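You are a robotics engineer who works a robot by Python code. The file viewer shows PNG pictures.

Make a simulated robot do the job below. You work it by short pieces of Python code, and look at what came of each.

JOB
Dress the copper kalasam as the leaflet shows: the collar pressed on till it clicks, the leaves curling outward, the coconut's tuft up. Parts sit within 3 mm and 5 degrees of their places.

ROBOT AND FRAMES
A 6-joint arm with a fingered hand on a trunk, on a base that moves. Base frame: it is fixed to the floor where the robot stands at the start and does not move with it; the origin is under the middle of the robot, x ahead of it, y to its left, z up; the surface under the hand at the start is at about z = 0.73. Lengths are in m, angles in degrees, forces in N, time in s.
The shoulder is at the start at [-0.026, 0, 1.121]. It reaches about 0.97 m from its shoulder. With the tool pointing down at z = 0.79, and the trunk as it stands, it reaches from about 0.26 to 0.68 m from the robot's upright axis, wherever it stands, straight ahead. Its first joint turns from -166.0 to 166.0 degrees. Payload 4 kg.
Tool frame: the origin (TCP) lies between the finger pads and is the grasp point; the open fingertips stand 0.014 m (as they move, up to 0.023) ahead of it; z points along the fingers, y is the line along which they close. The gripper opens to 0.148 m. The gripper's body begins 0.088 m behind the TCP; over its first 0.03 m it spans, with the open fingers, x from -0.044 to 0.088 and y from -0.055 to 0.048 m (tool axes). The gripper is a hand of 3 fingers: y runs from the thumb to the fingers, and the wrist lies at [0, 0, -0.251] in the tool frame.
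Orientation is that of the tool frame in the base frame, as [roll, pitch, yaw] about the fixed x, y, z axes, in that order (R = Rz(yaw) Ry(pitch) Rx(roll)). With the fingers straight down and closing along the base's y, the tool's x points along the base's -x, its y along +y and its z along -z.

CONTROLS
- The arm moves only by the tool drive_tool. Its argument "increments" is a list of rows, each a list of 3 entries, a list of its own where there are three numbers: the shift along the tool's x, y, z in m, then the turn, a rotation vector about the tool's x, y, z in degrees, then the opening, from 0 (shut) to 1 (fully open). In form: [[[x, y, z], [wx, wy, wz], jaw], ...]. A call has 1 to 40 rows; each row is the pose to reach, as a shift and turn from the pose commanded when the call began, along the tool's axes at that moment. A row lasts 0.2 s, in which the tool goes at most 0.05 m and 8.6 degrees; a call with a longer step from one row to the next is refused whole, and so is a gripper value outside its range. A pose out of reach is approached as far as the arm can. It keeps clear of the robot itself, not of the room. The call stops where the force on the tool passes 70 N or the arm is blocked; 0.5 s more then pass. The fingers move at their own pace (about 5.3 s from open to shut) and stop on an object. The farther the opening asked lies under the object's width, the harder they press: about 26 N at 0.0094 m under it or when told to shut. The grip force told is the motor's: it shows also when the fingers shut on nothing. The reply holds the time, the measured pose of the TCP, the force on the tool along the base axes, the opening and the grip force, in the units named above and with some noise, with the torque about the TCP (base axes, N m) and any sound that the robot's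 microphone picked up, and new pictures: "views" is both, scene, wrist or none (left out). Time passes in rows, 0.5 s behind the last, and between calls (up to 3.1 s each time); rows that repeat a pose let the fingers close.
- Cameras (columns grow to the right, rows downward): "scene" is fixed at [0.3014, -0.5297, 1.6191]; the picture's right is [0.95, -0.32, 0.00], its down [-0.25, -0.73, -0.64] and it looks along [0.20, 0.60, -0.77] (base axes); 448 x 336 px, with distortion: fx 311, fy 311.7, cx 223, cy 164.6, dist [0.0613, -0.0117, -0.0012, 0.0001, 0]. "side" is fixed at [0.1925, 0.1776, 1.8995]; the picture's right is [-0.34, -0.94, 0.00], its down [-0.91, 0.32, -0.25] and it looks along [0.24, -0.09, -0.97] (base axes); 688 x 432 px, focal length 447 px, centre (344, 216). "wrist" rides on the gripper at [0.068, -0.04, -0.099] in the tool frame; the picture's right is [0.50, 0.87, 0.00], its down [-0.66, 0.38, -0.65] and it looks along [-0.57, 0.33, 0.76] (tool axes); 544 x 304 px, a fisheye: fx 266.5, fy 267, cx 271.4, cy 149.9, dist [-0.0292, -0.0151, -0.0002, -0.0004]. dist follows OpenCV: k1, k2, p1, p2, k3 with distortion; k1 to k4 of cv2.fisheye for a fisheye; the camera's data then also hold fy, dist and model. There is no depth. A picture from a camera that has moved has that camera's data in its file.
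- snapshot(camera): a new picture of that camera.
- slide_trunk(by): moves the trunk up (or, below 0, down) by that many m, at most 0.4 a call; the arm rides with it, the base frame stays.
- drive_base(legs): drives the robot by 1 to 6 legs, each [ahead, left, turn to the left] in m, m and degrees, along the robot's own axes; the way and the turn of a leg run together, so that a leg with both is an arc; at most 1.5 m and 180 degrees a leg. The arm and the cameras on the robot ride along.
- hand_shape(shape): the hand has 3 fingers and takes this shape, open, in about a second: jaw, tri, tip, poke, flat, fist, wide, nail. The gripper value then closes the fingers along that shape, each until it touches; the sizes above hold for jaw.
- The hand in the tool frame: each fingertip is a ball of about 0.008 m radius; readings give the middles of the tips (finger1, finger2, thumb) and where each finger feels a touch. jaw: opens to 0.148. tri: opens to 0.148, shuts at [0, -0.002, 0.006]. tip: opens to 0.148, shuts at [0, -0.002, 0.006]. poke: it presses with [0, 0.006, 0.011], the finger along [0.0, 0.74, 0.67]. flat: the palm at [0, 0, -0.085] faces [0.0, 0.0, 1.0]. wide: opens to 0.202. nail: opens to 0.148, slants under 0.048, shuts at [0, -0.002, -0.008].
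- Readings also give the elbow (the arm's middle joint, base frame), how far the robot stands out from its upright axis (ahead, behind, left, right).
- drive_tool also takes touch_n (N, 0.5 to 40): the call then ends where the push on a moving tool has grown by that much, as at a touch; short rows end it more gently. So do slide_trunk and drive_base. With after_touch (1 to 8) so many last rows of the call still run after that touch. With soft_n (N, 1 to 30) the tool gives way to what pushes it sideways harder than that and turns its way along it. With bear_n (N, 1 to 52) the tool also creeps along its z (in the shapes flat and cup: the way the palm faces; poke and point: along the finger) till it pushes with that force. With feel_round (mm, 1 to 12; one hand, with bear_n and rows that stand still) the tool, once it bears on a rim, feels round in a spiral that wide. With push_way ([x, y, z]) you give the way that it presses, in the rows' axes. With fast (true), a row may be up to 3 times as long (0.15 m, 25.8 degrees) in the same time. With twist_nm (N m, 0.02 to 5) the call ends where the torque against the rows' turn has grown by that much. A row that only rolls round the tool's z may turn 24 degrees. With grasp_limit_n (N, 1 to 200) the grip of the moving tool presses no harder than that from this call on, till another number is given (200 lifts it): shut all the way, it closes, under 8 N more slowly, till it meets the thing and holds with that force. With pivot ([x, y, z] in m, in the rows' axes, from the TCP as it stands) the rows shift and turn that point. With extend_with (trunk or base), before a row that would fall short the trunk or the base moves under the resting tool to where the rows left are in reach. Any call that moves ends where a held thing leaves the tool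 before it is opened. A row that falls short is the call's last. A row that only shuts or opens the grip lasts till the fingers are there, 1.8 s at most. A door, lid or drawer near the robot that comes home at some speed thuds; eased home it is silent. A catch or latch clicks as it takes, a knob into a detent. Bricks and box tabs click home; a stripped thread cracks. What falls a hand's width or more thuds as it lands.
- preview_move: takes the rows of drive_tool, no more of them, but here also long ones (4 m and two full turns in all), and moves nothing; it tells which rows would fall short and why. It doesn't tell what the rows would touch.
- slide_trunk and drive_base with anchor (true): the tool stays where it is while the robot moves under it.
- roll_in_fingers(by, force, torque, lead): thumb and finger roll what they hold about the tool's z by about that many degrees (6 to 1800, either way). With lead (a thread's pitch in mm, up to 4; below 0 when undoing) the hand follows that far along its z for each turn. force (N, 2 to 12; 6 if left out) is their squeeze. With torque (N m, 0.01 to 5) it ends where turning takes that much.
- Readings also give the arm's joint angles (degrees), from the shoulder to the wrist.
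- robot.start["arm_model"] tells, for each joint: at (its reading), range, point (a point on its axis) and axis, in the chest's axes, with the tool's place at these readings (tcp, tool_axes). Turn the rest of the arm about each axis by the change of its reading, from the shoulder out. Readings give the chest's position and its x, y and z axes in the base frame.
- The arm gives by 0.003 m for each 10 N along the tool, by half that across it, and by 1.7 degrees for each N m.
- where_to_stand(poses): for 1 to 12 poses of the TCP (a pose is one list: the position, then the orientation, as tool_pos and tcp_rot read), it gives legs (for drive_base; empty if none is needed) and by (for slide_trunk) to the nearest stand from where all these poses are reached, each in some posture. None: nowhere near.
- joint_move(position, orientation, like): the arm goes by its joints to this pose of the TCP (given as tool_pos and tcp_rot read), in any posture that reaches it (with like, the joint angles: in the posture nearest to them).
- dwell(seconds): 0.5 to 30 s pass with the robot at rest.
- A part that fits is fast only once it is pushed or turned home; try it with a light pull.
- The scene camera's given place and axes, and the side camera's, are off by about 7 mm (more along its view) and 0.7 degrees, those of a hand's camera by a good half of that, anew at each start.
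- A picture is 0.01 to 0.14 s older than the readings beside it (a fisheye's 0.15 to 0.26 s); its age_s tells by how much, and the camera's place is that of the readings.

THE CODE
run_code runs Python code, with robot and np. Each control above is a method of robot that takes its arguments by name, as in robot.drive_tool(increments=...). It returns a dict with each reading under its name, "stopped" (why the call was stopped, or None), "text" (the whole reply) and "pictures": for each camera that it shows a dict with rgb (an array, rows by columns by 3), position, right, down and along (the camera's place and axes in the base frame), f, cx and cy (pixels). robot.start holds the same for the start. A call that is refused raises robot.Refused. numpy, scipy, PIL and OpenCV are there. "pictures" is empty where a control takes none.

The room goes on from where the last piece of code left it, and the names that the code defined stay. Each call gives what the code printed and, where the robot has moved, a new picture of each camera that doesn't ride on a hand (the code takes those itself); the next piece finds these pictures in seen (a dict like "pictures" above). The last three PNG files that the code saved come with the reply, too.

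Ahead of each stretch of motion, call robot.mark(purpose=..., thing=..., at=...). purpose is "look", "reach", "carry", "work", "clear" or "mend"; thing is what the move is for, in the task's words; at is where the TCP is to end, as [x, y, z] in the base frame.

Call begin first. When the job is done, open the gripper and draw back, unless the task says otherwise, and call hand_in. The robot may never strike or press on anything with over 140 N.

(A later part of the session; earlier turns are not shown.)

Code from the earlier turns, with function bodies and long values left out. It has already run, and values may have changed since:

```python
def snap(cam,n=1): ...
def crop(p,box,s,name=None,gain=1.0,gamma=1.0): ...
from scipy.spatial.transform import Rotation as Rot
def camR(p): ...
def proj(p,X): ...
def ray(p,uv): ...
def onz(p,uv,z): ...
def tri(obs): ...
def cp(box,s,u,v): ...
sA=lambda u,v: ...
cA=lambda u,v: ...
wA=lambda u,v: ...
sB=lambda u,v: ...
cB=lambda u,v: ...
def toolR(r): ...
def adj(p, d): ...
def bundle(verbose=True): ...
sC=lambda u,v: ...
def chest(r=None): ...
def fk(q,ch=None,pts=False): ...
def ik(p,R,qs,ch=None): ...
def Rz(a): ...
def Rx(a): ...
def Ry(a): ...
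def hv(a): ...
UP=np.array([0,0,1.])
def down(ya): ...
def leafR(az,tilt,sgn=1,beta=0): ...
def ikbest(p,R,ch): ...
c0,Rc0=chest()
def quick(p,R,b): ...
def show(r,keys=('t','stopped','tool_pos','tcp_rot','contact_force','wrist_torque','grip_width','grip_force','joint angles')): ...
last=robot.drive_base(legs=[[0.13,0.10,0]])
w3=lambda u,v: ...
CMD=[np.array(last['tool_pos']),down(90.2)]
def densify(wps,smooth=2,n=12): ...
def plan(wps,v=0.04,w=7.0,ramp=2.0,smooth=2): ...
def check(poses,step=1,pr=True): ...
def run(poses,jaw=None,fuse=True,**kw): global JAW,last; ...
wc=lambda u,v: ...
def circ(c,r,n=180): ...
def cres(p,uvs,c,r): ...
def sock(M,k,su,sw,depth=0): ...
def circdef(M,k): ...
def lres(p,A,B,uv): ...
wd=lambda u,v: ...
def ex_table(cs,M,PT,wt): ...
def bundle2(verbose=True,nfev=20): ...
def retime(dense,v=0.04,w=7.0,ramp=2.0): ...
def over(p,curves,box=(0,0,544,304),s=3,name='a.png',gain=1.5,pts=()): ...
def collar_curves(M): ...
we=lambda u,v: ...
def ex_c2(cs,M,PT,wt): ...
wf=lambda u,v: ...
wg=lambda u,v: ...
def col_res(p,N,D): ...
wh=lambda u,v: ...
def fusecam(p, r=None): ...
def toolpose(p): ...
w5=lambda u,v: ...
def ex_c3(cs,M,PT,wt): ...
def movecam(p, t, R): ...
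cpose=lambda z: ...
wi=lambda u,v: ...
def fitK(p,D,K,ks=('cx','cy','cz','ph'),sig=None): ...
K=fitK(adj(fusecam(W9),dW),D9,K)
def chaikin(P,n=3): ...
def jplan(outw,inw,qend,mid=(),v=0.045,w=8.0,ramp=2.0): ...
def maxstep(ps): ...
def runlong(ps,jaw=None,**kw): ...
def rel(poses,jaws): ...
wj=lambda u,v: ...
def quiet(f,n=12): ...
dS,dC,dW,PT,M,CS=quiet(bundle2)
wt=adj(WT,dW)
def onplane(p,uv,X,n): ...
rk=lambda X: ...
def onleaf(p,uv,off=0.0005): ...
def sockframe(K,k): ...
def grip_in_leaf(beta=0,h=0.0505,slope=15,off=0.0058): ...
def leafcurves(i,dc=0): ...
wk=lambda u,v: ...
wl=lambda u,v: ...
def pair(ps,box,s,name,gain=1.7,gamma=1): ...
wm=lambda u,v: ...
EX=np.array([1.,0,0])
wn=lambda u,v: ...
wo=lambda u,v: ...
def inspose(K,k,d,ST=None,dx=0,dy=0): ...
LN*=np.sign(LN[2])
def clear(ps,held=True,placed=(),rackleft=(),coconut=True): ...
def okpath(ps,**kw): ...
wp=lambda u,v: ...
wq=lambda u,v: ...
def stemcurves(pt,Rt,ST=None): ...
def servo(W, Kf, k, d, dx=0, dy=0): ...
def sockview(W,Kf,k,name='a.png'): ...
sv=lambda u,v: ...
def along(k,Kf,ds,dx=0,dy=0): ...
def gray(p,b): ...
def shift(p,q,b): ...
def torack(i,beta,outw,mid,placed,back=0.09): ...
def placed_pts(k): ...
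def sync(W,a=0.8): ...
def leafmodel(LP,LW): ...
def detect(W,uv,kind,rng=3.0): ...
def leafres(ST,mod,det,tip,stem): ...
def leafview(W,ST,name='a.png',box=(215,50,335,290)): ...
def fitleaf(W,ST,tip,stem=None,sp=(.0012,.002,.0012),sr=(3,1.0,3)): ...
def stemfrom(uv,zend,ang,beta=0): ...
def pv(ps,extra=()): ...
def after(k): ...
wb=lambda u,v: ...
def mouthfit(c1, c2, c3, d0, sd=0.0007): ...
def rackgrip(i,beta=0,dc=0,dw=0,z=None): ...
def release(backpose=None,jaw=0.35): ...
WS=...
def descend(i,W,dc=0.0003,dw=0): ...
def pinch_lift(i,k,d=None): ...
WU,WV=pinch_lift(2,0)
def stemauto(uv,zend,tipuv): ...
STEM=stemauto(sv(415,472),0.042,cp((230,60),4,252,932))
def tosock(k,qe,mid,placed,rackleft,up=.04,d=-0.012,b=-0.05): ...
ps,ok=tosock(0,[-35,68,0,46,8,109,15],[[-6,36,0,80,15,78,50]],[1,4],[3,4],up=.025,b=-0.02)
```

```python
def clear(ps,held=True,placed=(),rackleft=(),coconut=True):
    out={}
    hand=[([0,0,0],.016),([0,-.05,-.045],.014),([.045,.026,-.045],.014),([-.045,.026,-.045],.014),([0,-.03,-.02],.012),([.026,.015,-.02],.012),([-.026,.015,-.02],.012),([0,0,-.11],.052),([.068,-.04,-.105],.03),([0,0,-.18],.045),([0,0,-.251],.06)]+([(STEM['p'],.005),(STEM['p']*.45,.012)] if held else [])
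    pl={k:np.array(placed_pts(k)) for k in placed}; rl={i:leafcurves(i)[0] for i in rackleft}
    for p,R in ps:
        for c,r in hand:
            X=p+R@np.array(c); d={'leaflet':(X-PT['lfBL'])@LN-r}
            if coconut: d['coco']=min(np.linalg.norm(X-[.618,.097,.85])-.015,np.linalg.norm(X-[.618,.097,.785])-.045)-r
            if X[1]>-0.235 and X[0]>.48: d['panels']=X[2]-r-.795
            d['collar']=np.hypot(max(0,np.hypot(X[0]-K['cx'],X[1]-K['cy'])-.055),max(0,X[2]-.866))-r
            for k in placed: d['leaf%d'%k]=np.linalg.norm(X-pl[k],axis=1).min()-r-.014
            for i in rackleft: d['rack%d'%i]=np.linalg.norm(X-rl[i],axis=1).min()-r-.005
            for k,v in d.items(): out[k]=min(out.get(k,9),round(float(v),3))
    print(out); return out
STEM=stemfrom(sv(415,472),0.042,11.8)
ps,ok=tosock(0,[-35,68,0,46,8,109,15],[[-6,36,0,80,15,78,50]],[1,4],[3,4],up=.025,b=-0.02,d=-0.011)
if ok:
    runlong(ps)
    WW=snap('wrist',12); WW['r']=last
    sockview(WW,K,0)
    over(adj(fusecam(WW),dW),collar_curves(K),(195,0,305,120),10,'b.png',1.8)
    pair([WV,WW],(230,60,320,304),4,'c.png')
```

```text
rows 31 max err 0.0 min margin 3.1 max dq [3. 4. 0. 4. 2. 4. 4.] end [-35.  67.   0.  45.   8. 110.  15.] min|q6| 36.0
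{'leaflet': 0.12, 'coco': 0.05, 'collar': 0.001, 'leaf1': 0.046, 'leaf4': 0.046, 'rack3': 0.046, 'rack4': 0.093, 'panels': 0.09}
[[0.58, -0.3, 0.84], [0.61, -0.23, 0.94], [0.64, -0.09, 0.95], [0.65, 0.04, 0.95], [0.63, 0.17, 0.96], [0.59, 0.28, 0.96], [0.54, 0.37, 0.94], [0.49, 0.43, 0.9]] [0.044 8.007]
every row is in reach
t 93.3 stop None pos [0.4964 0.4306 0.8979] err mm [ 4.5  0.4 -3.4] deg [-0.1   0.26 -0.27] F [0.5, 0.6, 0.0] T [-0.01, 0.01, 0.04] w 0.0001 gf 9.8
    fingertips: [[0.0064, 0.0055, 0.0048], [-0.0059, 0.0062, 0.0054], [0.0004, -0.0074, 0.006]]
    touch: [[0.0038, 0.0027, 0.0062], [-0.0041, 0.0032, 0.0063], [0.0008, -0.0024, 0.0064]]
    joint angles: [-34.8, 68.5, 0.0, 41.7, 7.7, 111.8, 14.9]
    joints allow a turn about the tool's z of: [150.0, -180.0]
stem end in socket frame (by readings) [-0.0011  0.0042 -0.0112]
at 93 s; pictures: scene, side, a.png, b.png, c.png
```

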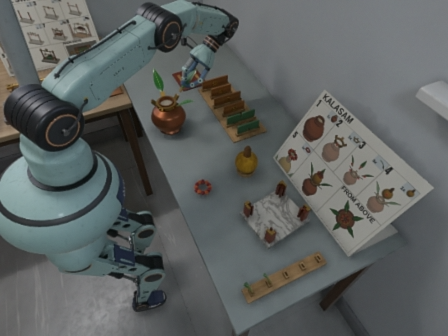

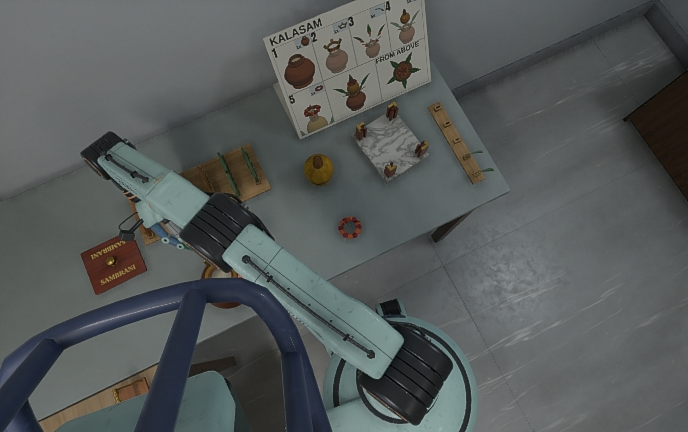

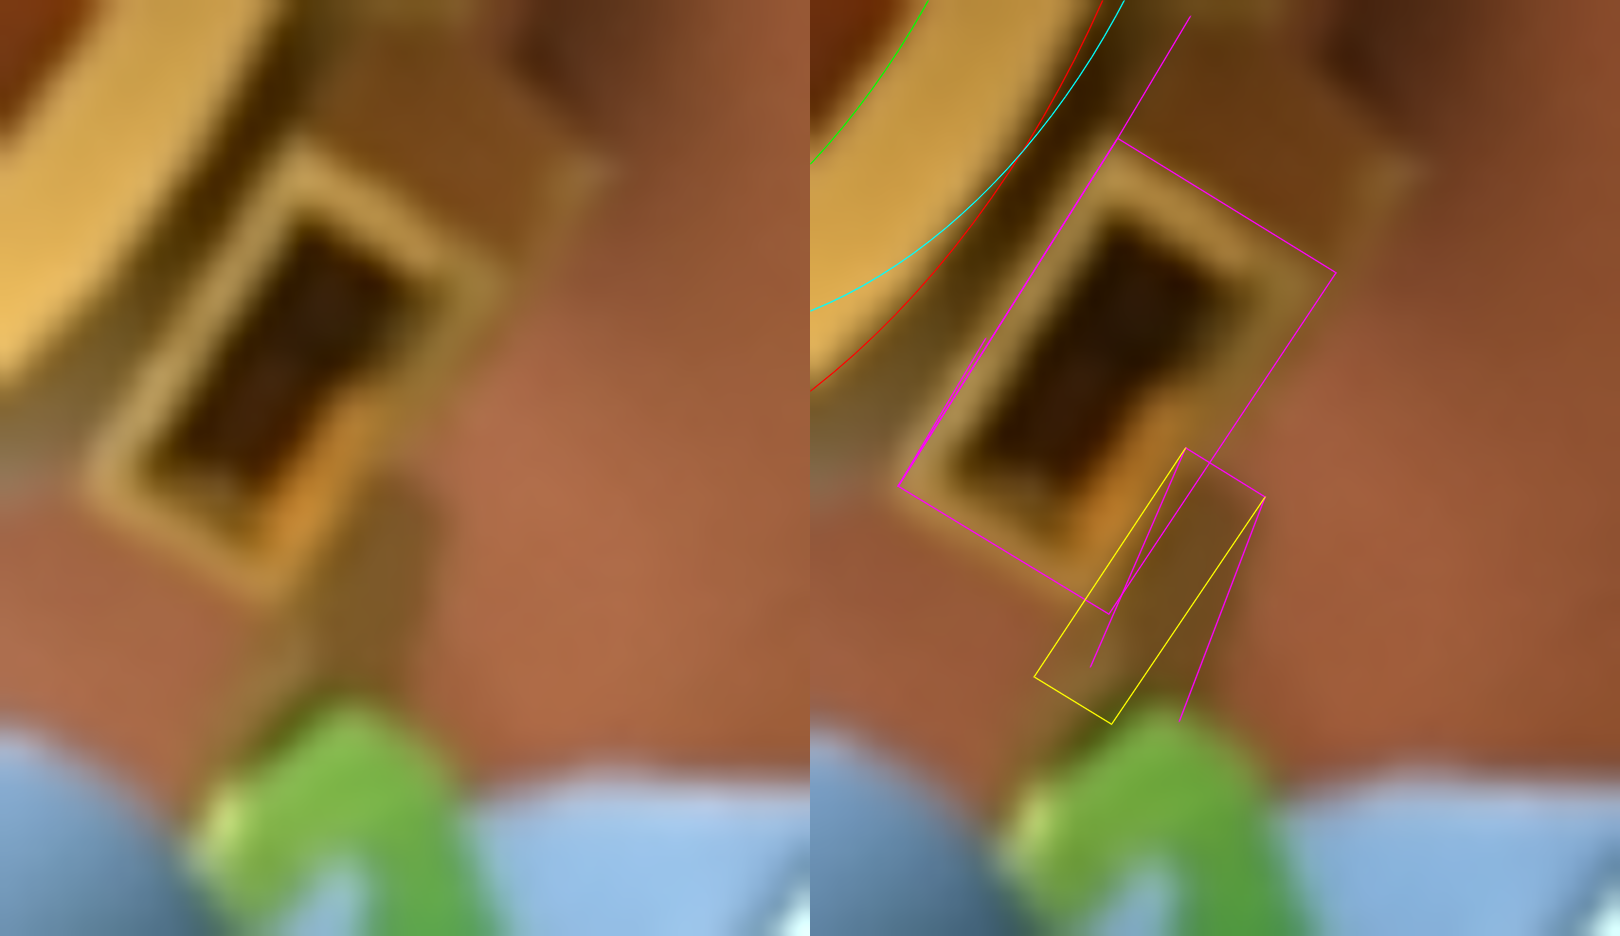

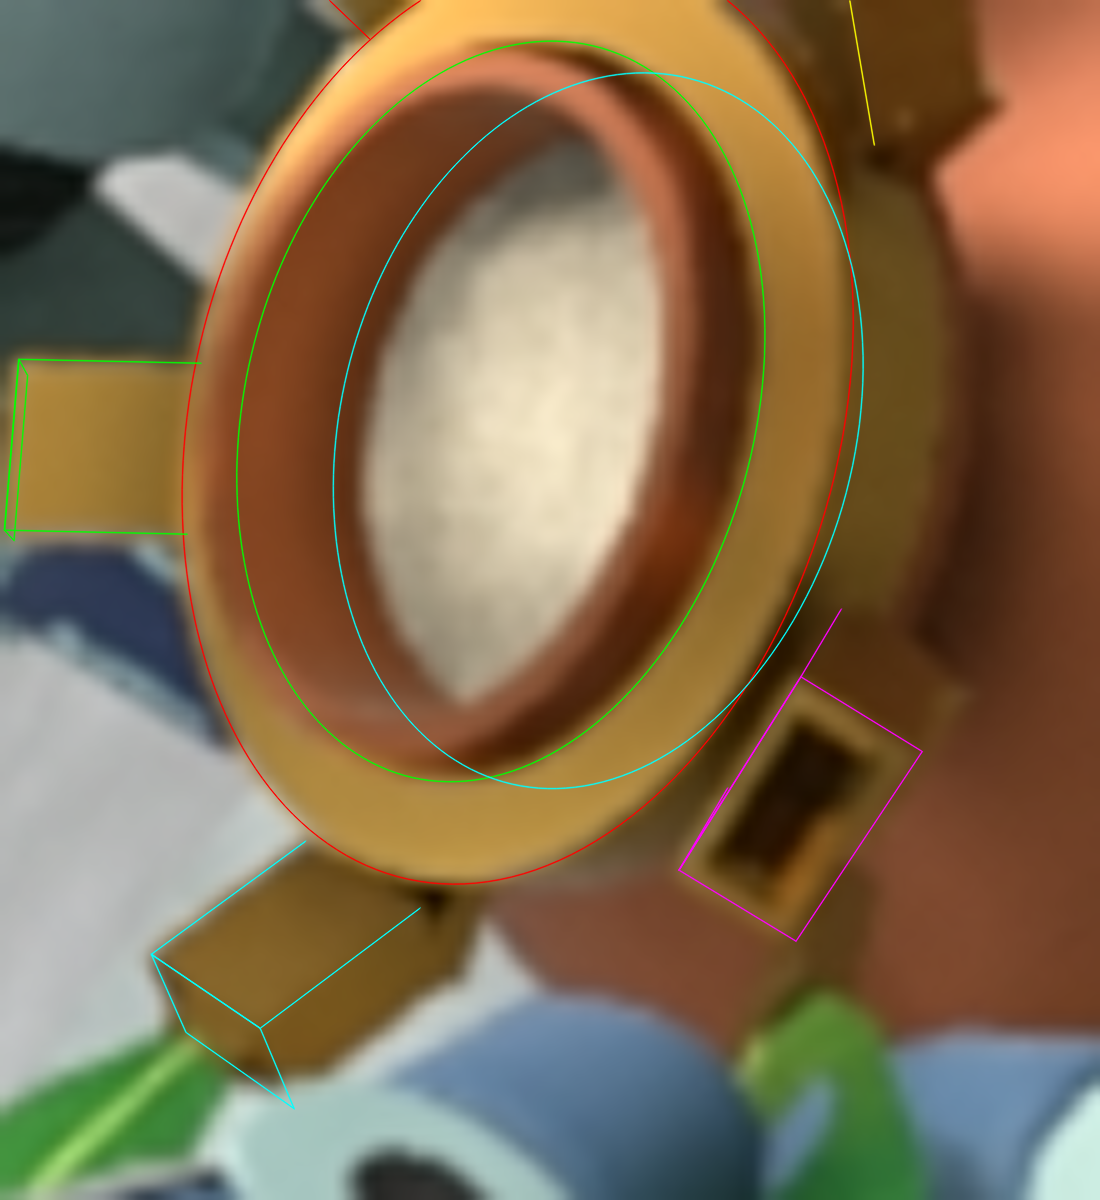

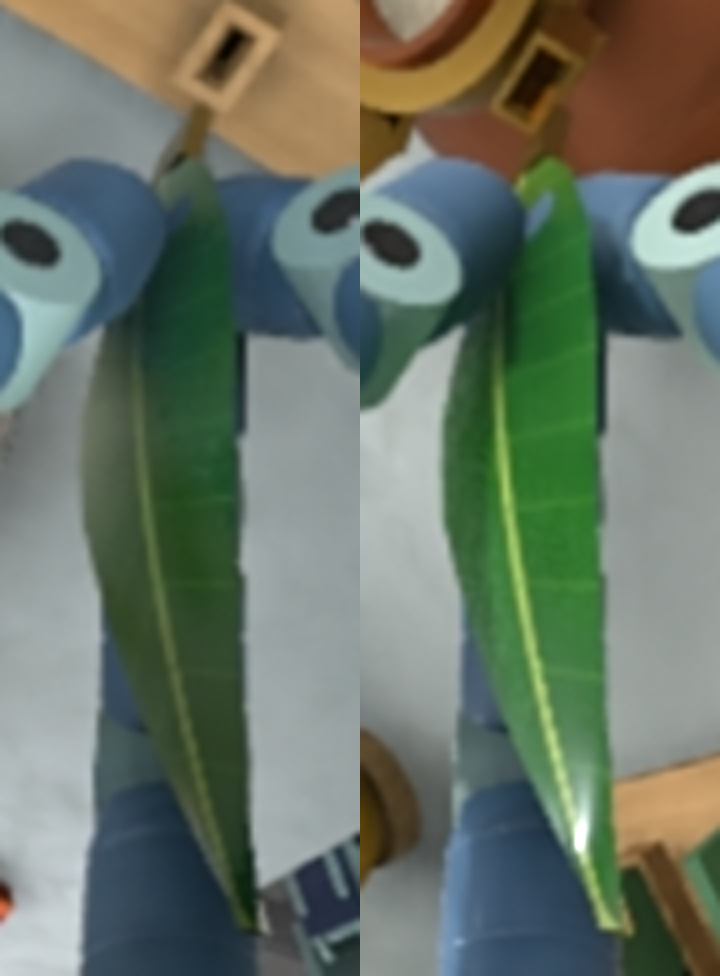

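```python
STEM=stemfrom(sv(412,480),0.042,11.8)
def approach(k,e,dto=-0.0025):
    o,Rs=sockframe(K,k); D=np.array([-e[0],-e[1],dto-e[2]])
    run([(CMD[0]+Rs@(D*[a,a,b]),CMD[1].copy()) for a,b in [(.4,.25),(.8,.65),(.97,.92),(1,1),(1,1)]],fuse=False)
    W=snap('wrist',12); W['r']=last; sockview(W,K,k); return W
e=mouthfit(sv(297,130),sv(520,270),sv(72,494),-.0108)
WX=approach(0,e)
```

```text
stem end in socket frame (picture) [-0.0014  0.0045 -0.0106] [-0.   0.7 -0.4  0.2  0.5 -1.   0.3]
t 94.4 stop None pos [0.4876 0.431  0.8965] err mm [2.4 2.5 0.2] deg [-0.06  0.15 -0.16] F [0.3, 0.2, -0.6] T [0.0, -0.01, -0.02] w 0.0001 gf 10.0
    fingertips: [[0.0064, 0.0055, 0.0048], [-0.0059, 0.0062, 0.0054], [0.0004, -0.0074, 0.006]]
    touch: [[0.0028, 0.0017, 0.0059], [-0.0038, 0.0022, 0.0067], [0.0002, -0.0029, 0.0058]]
    joint angles: [-35.1, 66.6, 0.0, 46.3, 7.7, 109.0, 14.7]
    joints allow a turn about the tool's z of: [150.0, -180.0]
stem end in socket frame (by readings) [ 0.0016  0.0002 -0.0039]
at 94 s; pictures: scene, side, a.png
```

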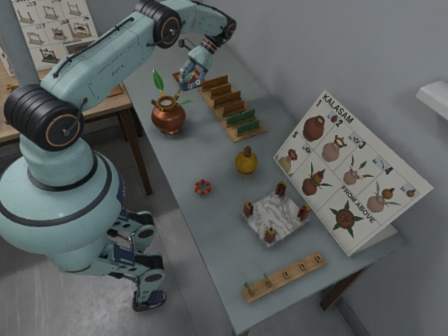

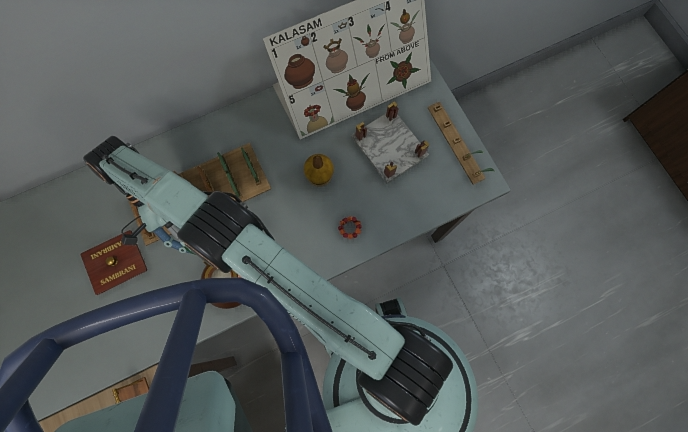

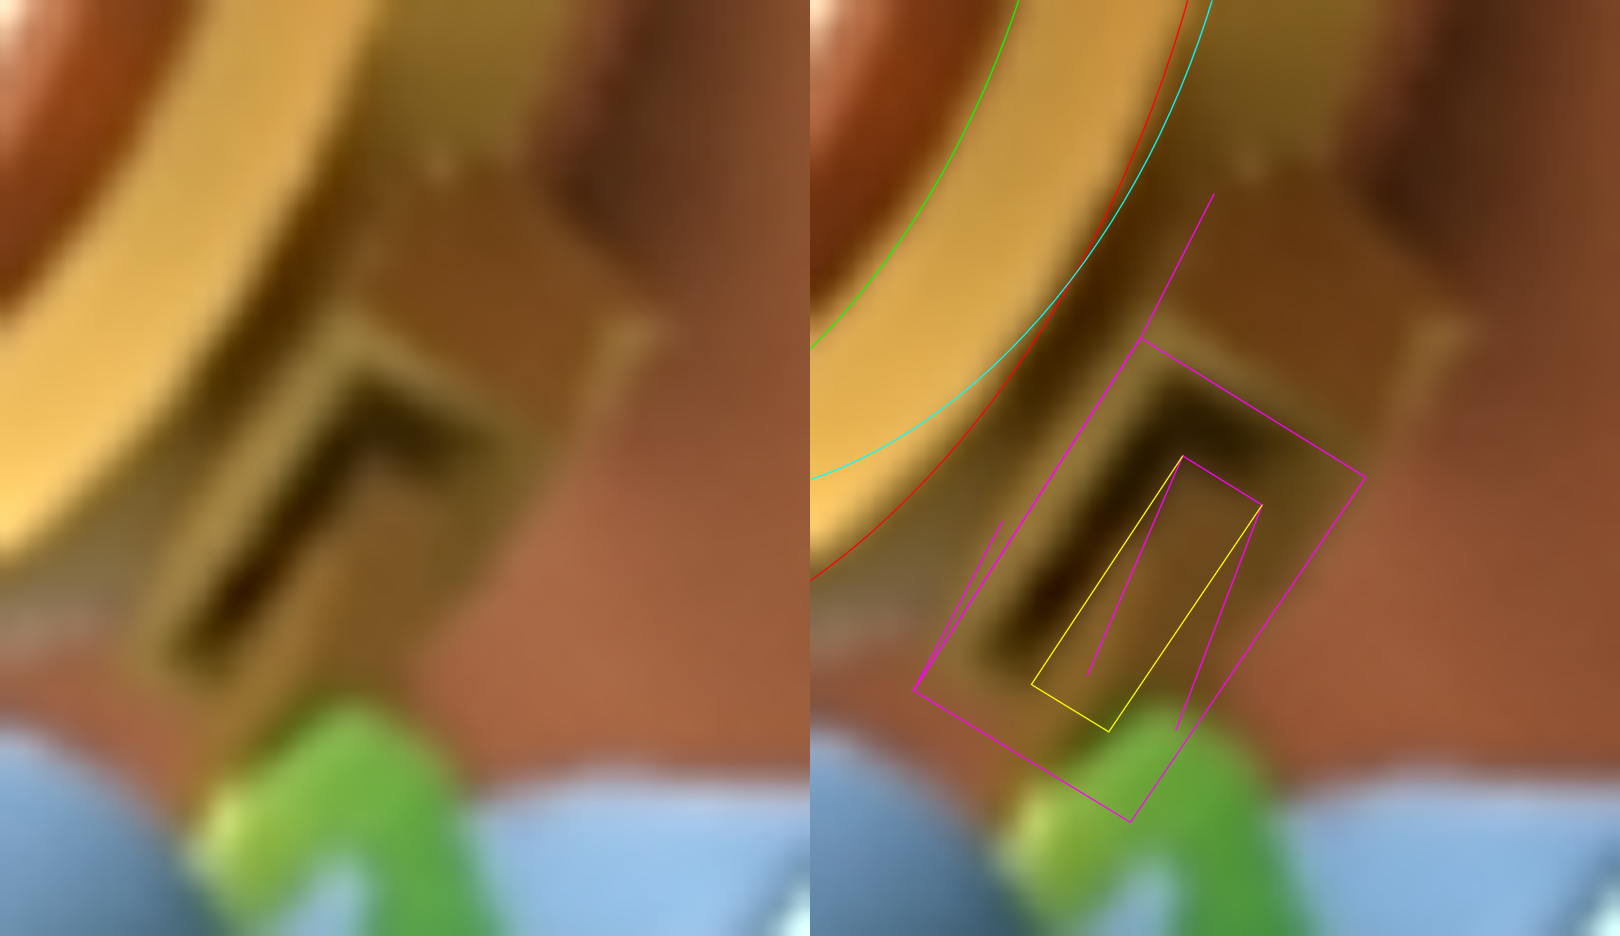

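```python
def insert(k,e,W0_):
    T=0.016-e[2]; ds=[.0006,.002,.004,.007,.010,.013,T-.003,T-.0015,T-.0005,T+.0005,T+.0015,T+.0025]
    run(along(k,K,ds,-e[0],-e[1]),touch_n=2.0,fuse=False)
    W=snap('wrist',12); W['r']=last; sockview(W,K,k); pair([W0_,W],(230,50,320,304),4,'b.png',1.4); return W
e=mouthfit(sv(348,302),sv(572,445),sv(120,660),-.003)
WY=insert(0,e,WX)
```

```text
stem end in socket frame (picture) [-0.0001  0.0004 -0.003 ] [-0.   0.1  0.3 -0.1 -0.3 -0.1 -0.1]
t 97.2 stop stopped in row 11: the force on the tool changed by as much as was asked; the commanded pose now lies on the row's line, as far along as the tool got pos [0.4767 0.4242 0.8817] err mm [4.1 0.6 2.2] deg [-0.06  0.15 -0.06] F [0.5, -0.5, 0.8] T [-0.01, -0.03, 0.02] w 0.0001 gf 10.1
    fingertips: [[0.0064, 0.0055, 0.0048], [-0.0059, 0.0062, 0.0054], [0.0004, -0.0074, 0.006]]
    touch: [[0.0029, 0.0022, 0.006], [-0.0046, 0.0017, 0.0057], [-0.0004, -0.003, 0.006]]
    joint angles: [-35.2, 65.7, 0.0, 51.1, 7.6, 105.2, 14.3]
    joints allow a turn about the tool's z of: [150.0, -180.0]
    stopped in row 11: the force on the tool changed by as much as was asked; the commanded pose now lies on the row's line, as far along as the tool got
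stem end in socket frame (by readings) [-0.0003 -0.0012  0.0154]
at 97 s; pictures: scene, side, a.png, b.png
```

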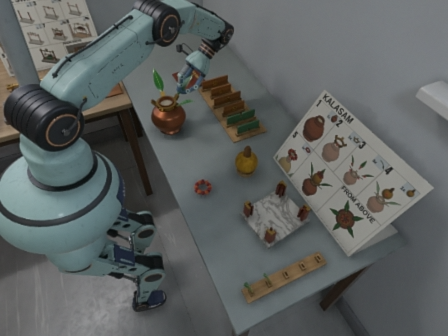

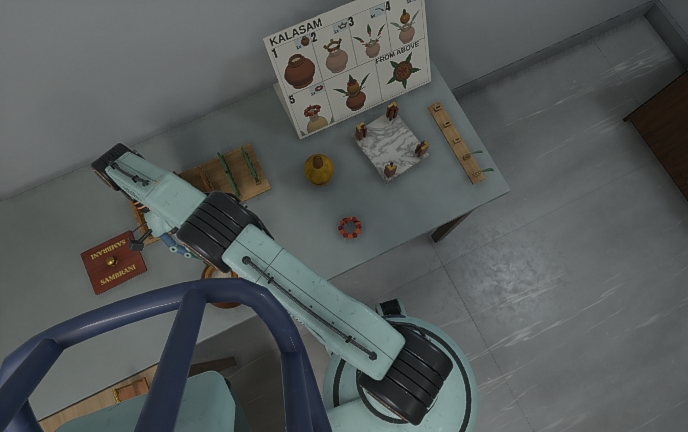

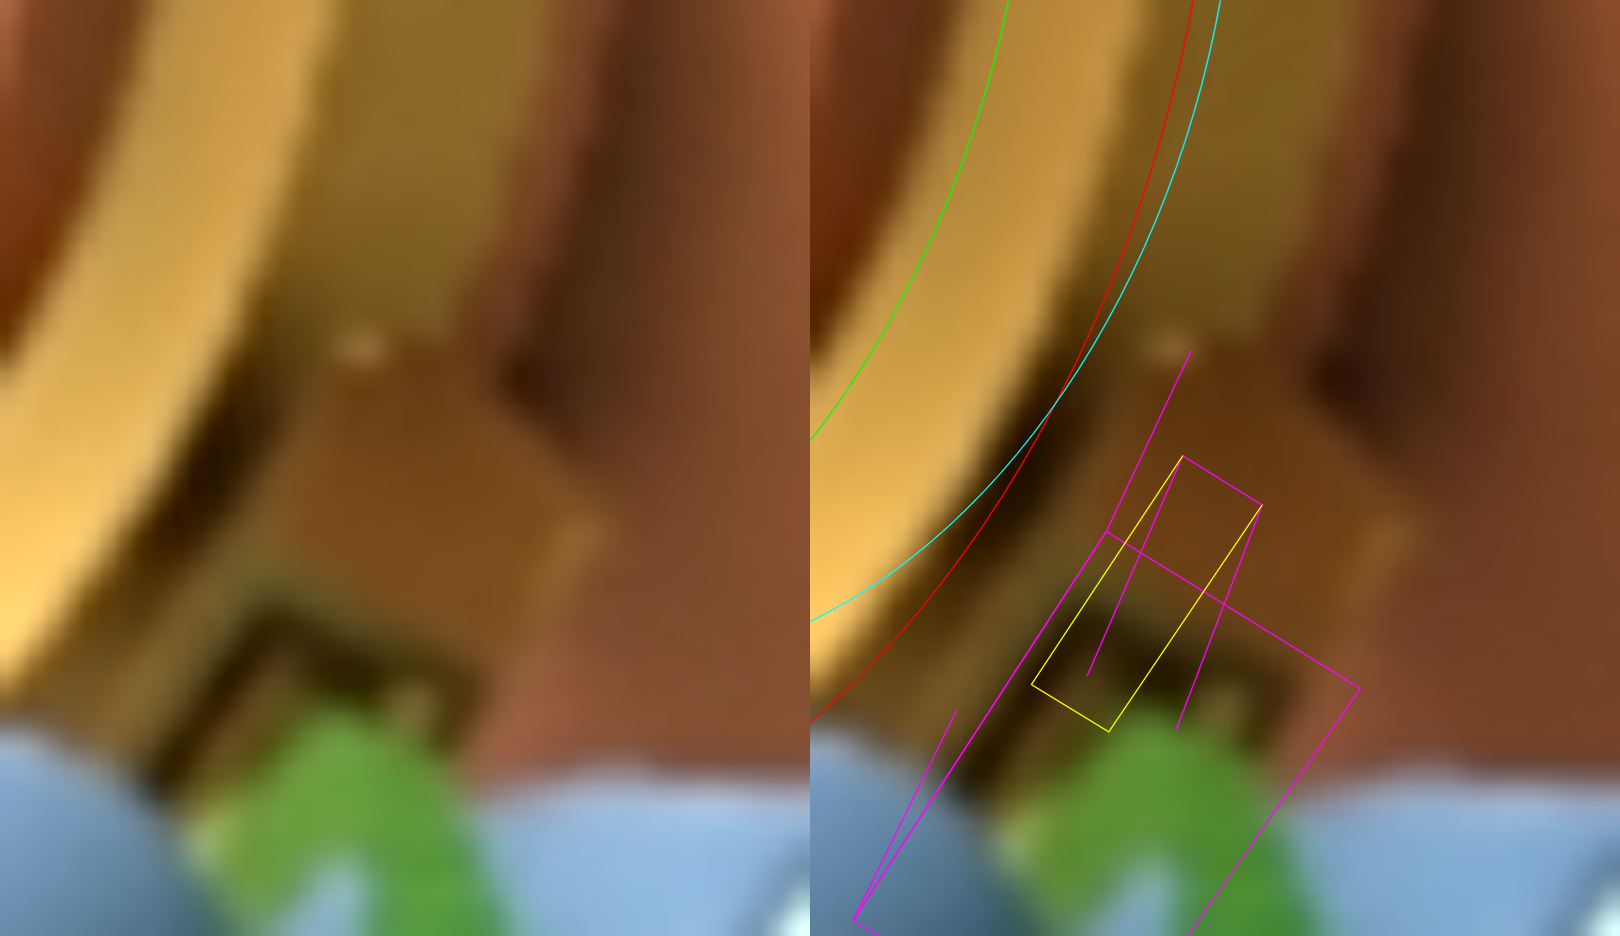

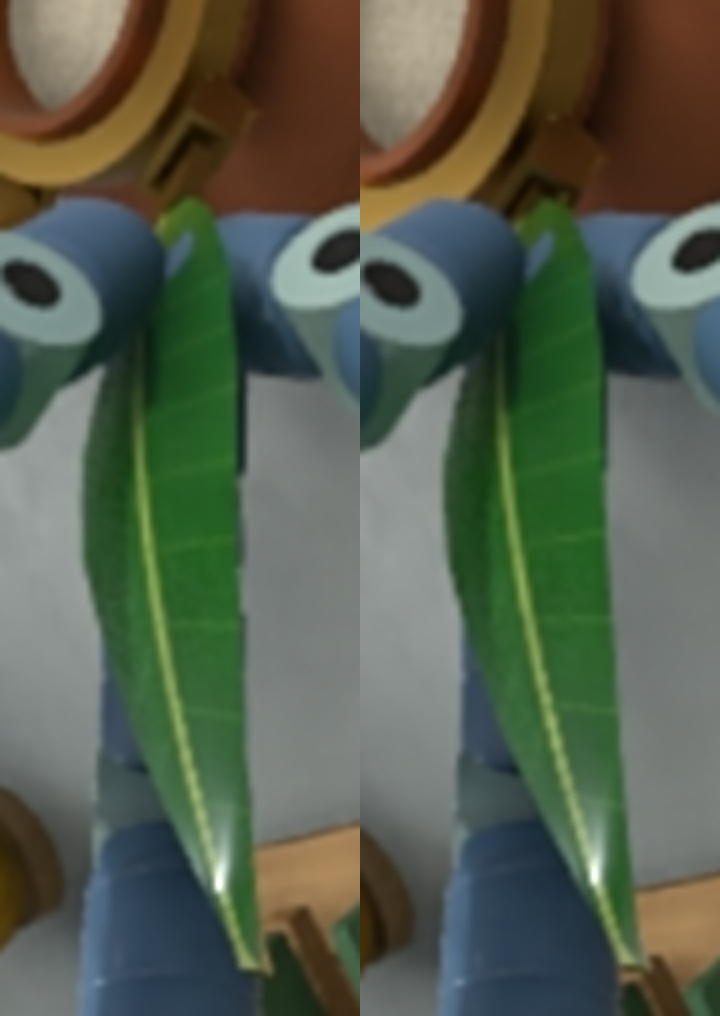

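```python
p_,R_=CMD[0].copy(),CMD[1].copy()
Rb=R_@Rx(-14); print(R_[:,2],Rb[:,2])
assert Rb[2,2]<R_[2,2]
WZ=release([(p_-R_[:,2]*0.045+UP*0.06,Rb)],0.42); crop(WZ,(130,0,420,200),4,'b.png',1.3)
eul=lambda p,R:list(map(float,np.r_[p,Rot.from_matrix(R).as_euler('xyz',degrees=True)]))
P2=[eul(*q) for q in after(2)[::2]]; P3=[eul(*q) for q in after(3)[::2]]; PL=[eul(*rackgrip(i)) for i in (3,4)]
PC=[eul([.618,.097,.79],down(90)),eul([.449,.069,.746],down(90)),eul([.41,.4,1.03],down(90))]
for nm,P_ in [('2',P2),('3',P3),('2+3',P2+P3),('2+3+L',P2+P3+PL),('all',P2+P3+PL+PC),('2+L',P2+PL),('3+L',P3+PL)]: print(nm,robot.where_to_stand(poses=P_)['text'].replace('\n',' '))
crop(WW,(0,0,544,304),3,'a.png',1.4)
```

```text
[-0.7117 -0.2803 -0.6441] [-0.5456 -0.2149 -0.81  ]
rows 7 max err 0.0 min margin 10.2 max dq [0. 3. 0. 2. 1. 1. 0.] end [-36.  52.   0.  57.   5. 100.  15.] min|q6| 100.0
every row is in reach
t 100.0 stop None pos [0.5088 0.4392 0.969 ] err mm [ 0.1  2.4 -1.7] deg [ 0.06  0.13 -0.1 ] F [0.2, 0.4, -0.9] T [-0.05, -0.03, -0.01] w 0.0627 gf 0.1
    fingertips: [[0.0333, 0.0202, 0.0059], [-0.0332, 0.0197, 0.0055], [0.0002, -0.0395, 0.0061]]
    joint angles: [-36.3, 52.4, 0.0, 56.1, 4.9, 100.0, 15.6]
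    joints allow a turn about the tool's z of: [150.0, -180.0]
2 legs: [[-0.075, 0.0, 0.0]] by: 0.0
3 legs: [[-0.15, 0.0, 0.0]] by: 0.0
2+3 legs: [[-0.15, 0.0, 0.0]] by: 0.0
2+3+L legs: [[-0.15, -0.15, 0.0]] by: 0.0
all legs: [[-0.15, -0.075, 0.0]] by: 0.0
2+L legs: [[0.0, 0.0, 15.0]] by: 0.0
3+L legs: [[-0.075, -0.075, 0.0]] by: -0.2
at 100 s; pictures: scene, side, b.png, a.png
```

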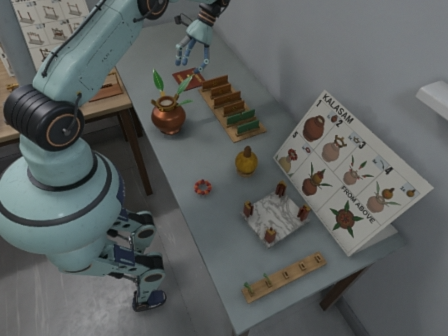

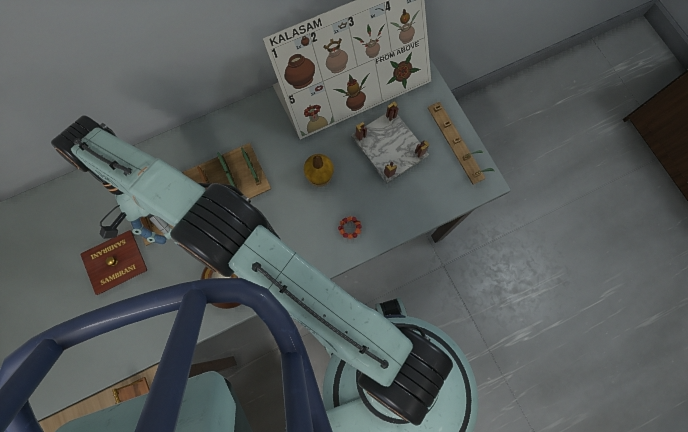

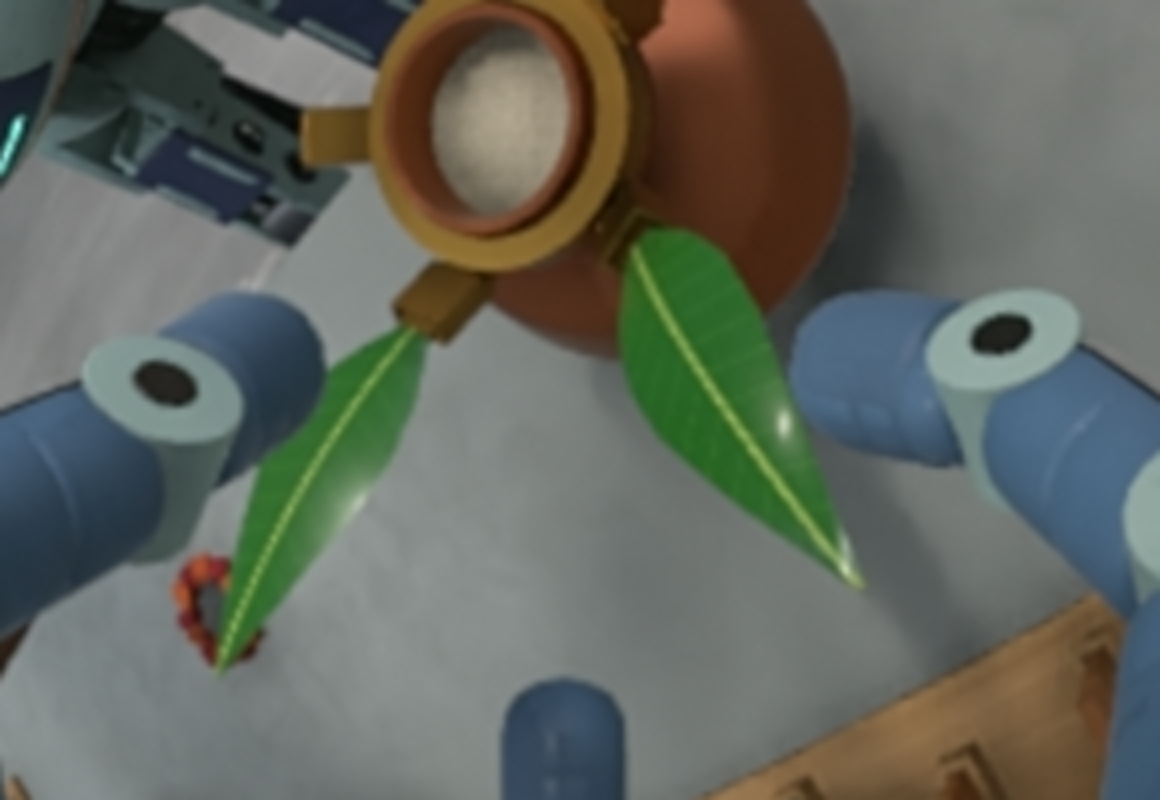

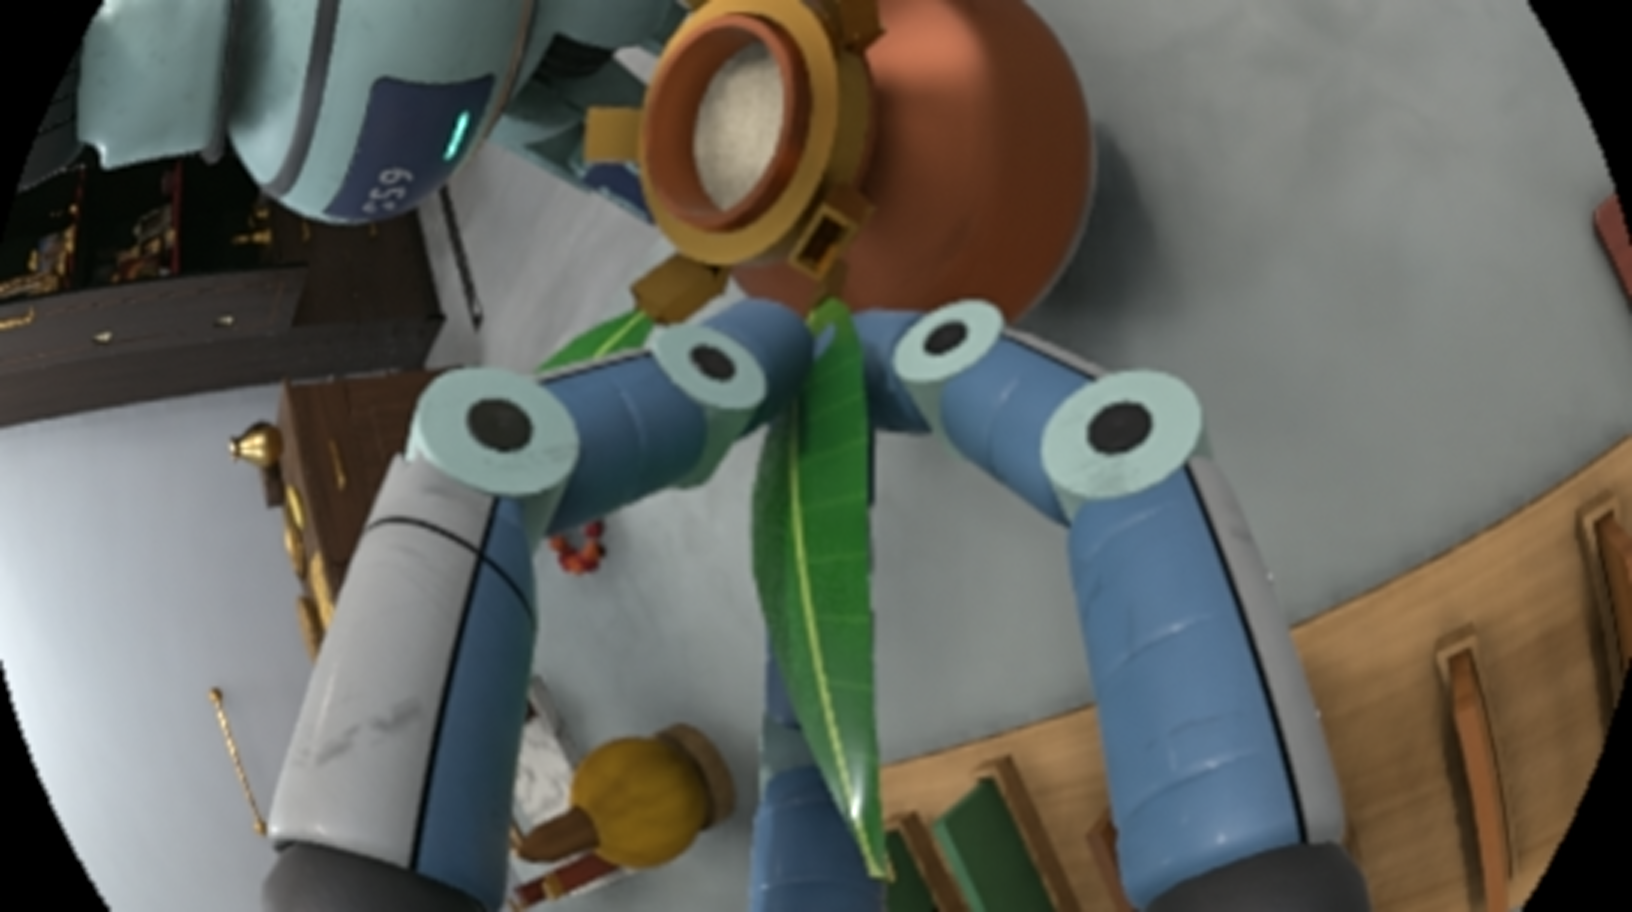

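```python
ST_=dict(p=np.array([0,0.0053,0.0495]),R=Rx(-13))
for b in [(0,0),(-0.02,0.02),(-0.02,-0.01),(0.01,-0.04)]:
    ch=(c0+[b[0],b[1],0],Rc0); print(b)
    f=lambda pR,qs:(lambda r:(r[0].round(0).astype(int).tolist(),round(r[1])))(ik(np.array(pR[0]),pR[1],qs,ch))
    print('  leaves',f(rackgrip(3),[30,55,0,70,20,40,120]),f(rackgrip(4),[30,55,0,70,20,40,120]))
    for k,qs in [(2,[-70,45,0,110,-60,60,-20]),(3,[-30,35,0,140,140,45,-20]),(3,[-30,35,0,140,-40,-45,160])]:
        p,R=inspose(K,k,0.016,ST_); print('  slot',k,f((p,R),qs),f((p-R[:,2]*.08,R),qs))
    print('  coco',f(([.618,.097,.79],down(90)),[-10,55,0,70,0,45,-80]),f(([.41,.4,1.03],down(90)),[-40,25,0,80,0,65,-50]))
```

```text
(0, 0)
  leaves ([32, 53, 0, 83, 24, 29, 122], 0) ([35, 49, 0, 94, 32, 25, 110], 0)
  slot 2 ([-69, 47, 0, 104, -80, 59, -32], 0) ([-77, 41, 0, 106, -72, 64, -35], 0)
  slot 3 ([-30, 33, 0, 135, 153, 45, -2], 0) ([-24, 21, 0, 146, 146, 44, 1], 0)
  slot 3 ([-30, 33, 0, 135, -27, -45, 178], 0) ([-24, 21, 0, 146, -34, -44, 181], 0)
  coco ([-9, 59, 0, 62, -2, 50, -81], 0) ([-44, 33, 0, 77, -6, 65, -43], 0)
(-0.02, 0.02)
  leaves ([32, 56, 0, 75, 22, 34, 124], 0) ([36, 52, 0, 87, 28, 28, 114], 0)
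  slot 2 ([-66, 45, 0, 107, -83, 57, -31], 0) ([-74, 39, 0, 109, -75, 62, -34], 0)
  slot 3 ([-25, 33, 0, 134, 147, 44, 1], 0) ([-19, 21, 0, 144, 139, 44, 3], 0)
  slot 3 ([-25, 33, 0, 134, -33, -44, 181], 0) ([-19, 21, 0, 144, -41, -44, 184], 0)
  coco ([-7, 62, 0, 56, -1, 54, -83], 0) ([-42, 33, 0, 76, -6, 65, -46], 0)
(-0.02, -0.01)
  leaves ([30, 54, 0, 80, 22, 31, 126], 0) ([33, 50, 0, 91, 29, 25, 115], 0)
  slot 2 ([-67, 48, 0, 101, -80, 59, -35], 0) ([-75, 42, 0, 103, -72, 63, -38], 0)
  slot 3 ([-30, 34, 0, 131, 151, 42, 1], 0) ([-25, 22, 0, 142, 144, 42, 3], 0)
  slot 3 ([-30, 34, 0, 131, -29, -42, 181], 0) ([-25, 22, 0, 142, -36, -42, 183], 0)
  coco ([-9, 63, 0, 54, -2, 55, -80], 0) ([-44, 36, 0, 70, -6, 68, -44], 0)
(0.01, -0.04)
  leaves ([29, 50, 0, 91, 27, 25, 122], 0) ([32, 46, 0, 101, 36, 20, 108], 0)
  slot 2 ([-71, 50, 0, 96, -75, 61, -37], 0) ([-79, 45, 0, 98, -68, 66, -39], 0)
  slot 3 ([-36, 34, 0, 133, 160, 43, -3], 0) ([-32, 22, 0, 144, 155, 43, -1], 0)
  slot 3 ([-36, 34, 0, 133, -20, -43, 177], 0) ([-32, 22, 0, 144, -25, -43, 179], 0)
  coco ([-12, 59, 0, 63, -2, 50, -77], 0) ([-48, 36, 0, 70, -6, 68, -40], 0)
at 100 s; pictures: none, as the robot has not moved
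```

```python
GZ=0.780
g3,Rl=rackgrip(3); dB=np.array([-0.148,-0.111,0]); hv_=g3-Rl[:,2]*0.15-dB
ps=jplan([(CMD[0]+UP*0.02,CMD[1])],[(hv_,Rl)],[30,40,0,85,20,40,126],w=8.2)
if okpath(ps,held=False,placed=[0,1,4],rackleft=[3,4]):
    robot.mark(purpose='reach',thing='leaf',at=g3.tolist())
    runlong(ps,0.35)
    last=robot.drive_base(legs=[[dB[0],dB[1],0]]); print(last['text'])
    W_a=snap('wrist',8); W_a['r']=last; sync(W_a,1.0)
    over(adj(fusecam(W_a),dW),leafcurves(3,.001)+leafcurves(4,.001),(200,0,400,170),6,pts=[PT['k1'],PT['k2']])
```

```text
rows 28 max err 0.0 min margin 14.5 max dq [3. 1. 0. 1. 1. 3. 5.] end [ 34.  35.   0.  91.  22.  39. 124.] min|q6| 39.0
{'leaflet': 0.092, 'coco': 0.066, 'panels': 0.111, 'collar': 0.106, 'leaf0': 0.038, 'leaf1': 0.113, 'leaf4': 0.087, 'rack3': 0.157, 'rack4': 0.195}
[[0.51, 0.44, 0.98], [0.57, 0.37, 0.96], [0.63, 0.28, 0.94], [0.66, 0.18, 0.93], [0.68, 0.07, 0.92], [0.68, -0.05, 0.92], [0.64, -0.16, 0.93]] [0.031 7.85 ]
every row is in reach
t 106.3 stop None pos [ 0.6299 -0.1966  0.9321] err mm [-1.5 -0.7  1.6] deg [ 0.01 -0.08 -0.23] F [-0.3, 0.4, 0.1] T [0.02, -0.02, -0.02] w 0.0511 gf 0.0
    fingertips: [[0.0307, 0.0165, 0.0059], [-0.029, 0.017, 0.0057], [0.0004, -0.0344, 0.0062]]
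    joint angles: [34.0, 34.4, 0.0, 91.4, 21.8, 38.6, 124.3]
    joints allow a turn about the tool's z of: [50.0, -290.0]
t: 108.2
tool_pos: [0.48, -0.3084, 0.931]
tcp_rot: [-165.8, -0.1, -83.6]
contact_force: [0.7, -1.7, -0.6]
wrist_torque: [-0.02, 0.02, -0.01]
grip_width: 0.0511
grip_force: 0.0
shape: jaw
fingertips: [[0.0307, 0.0165, 0.0059], [-0.029, 0.017, 0.0057], [0.0004, -0.0344, 0.0062]]
joint angles: [34.0, 34.4, 0.0, 91.4, 21.8, 38.6, 124.3]
elbow: [0.1912, -0.1476, 1.3763]
trunk travel left (down, up): [-0.271, 0.046]
robot x, y, heading: [-0.0187, -0.0133, 0.0]
stands out: [0.561, 0.281, 0.335, 0.391]
chest position: [-0.0752, -0.0115, 1.1259]
chest axes: [[0.9907, 0.0019, -0.136], [-0.0019, 1.0, 0.0002], [0.136, 0.0001, 0.9907]]
at 108 s; pictures: scene, side, a.png
```

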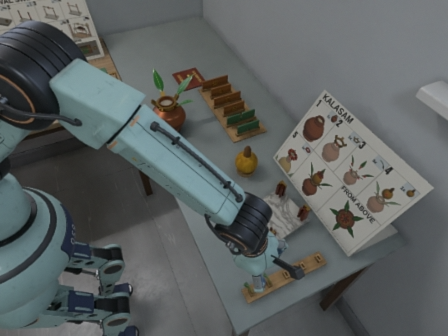

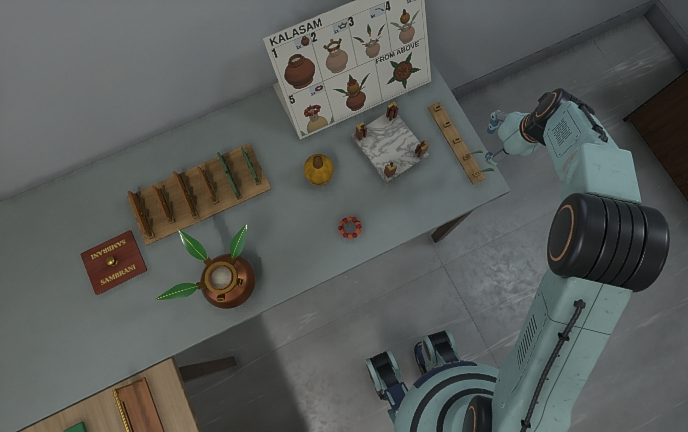

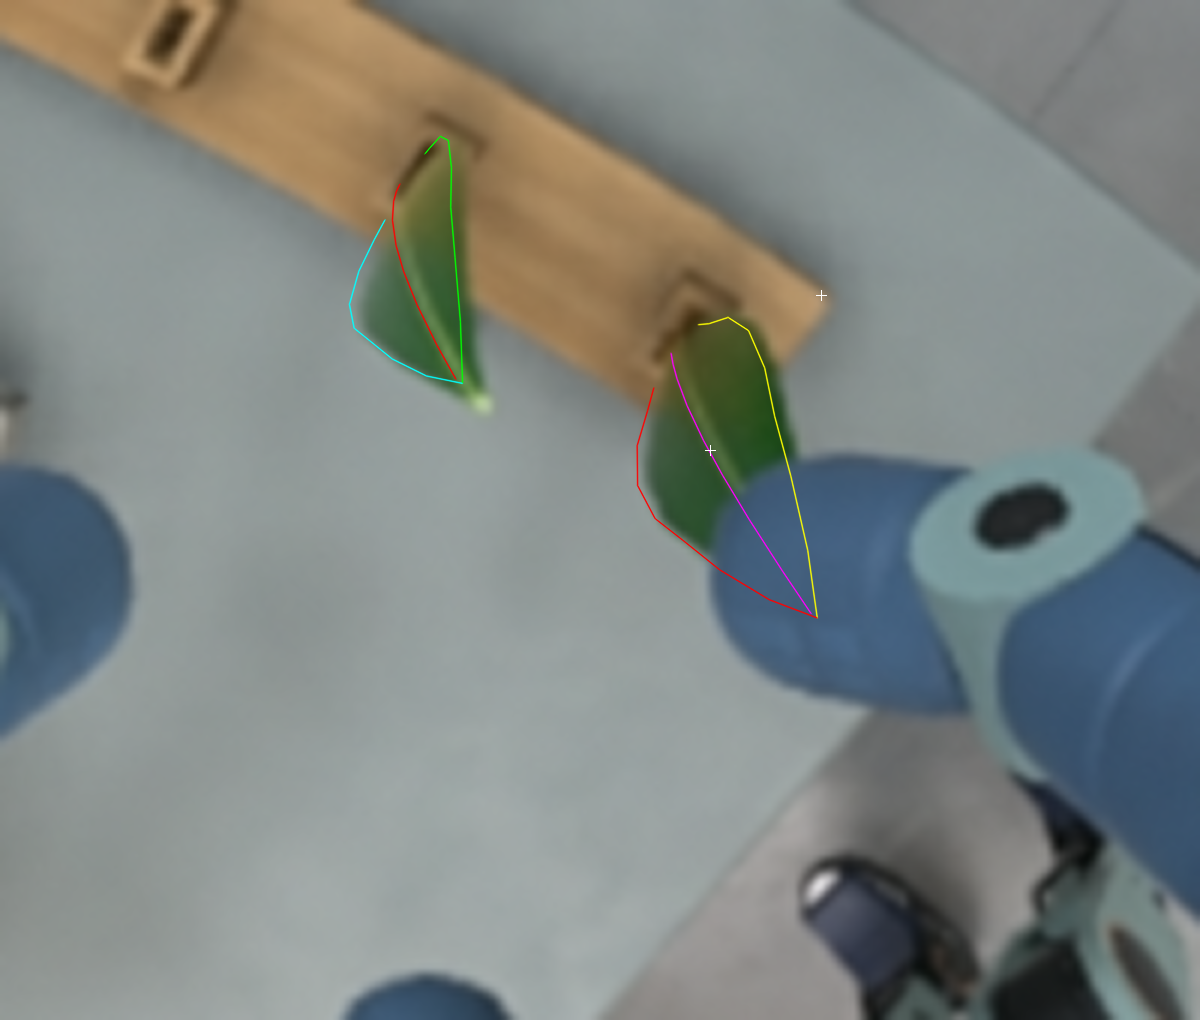

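```python
S4=snap('side',12)
def descend(i,W,dc=0.0003,dw=0):
    g_,Rl=rackgrip(i,dc=dc,dw=dw); sync(W)
    ps=plan([(g_-Rl[:,2]*0.06,Rl),(g_,Rl)],v=0.024)
    run(ps,[0.35]*(len(ps)-4)+[0.2]*4)
    W2_=snap('wrist',8); W2_['r']=last
    print('tool in rack',rk(toolpose(fusecam(W2_))[0])-[.055*i,0,0],'wanted',rk(g_)-[.055*i,0,0])
    g_,Rl=rackgrip(i); cam=movecam(wt,-Rl.T@g_,Rl.T); cam.update(rgbf=W2_['rgbf'],rgb=W2_['rgb'])
    over(cam,leafcurves(i,.001),(215,50,345,304),5,'a.png',1.7)
    return W2_
W_b=descend(3,W_a,0.001,0.0005)
```

```text
t 110.7 stop None pos [ 0.5188 -0.3031  0.7851] err mm [0.  0.2 0.1] deg [-0.09 -0.09 -0.33] F [0.2, 0.1, 0.4] T [-0.01, 0.0, -0.02] w 0.0298 gf 0.1
    fingertips: [[0.0186, 0.0112, 0.0061], [-0.0193, 0.0102, 0.0051], [0.0007, -0.0235, 0.0058]]
    joint angles: [30.5, 52.9, 0.0, 82.3, 26.2, 28.9, 121.8]
    joints allow a turn about the tool's z of: [50.0, -290.0]
tool in rack [-0.1008  0.0006  0.7854] wanted [-0.101   0.0005  0.785 ]
at 111 s; pictures: scene, side, a.png
```

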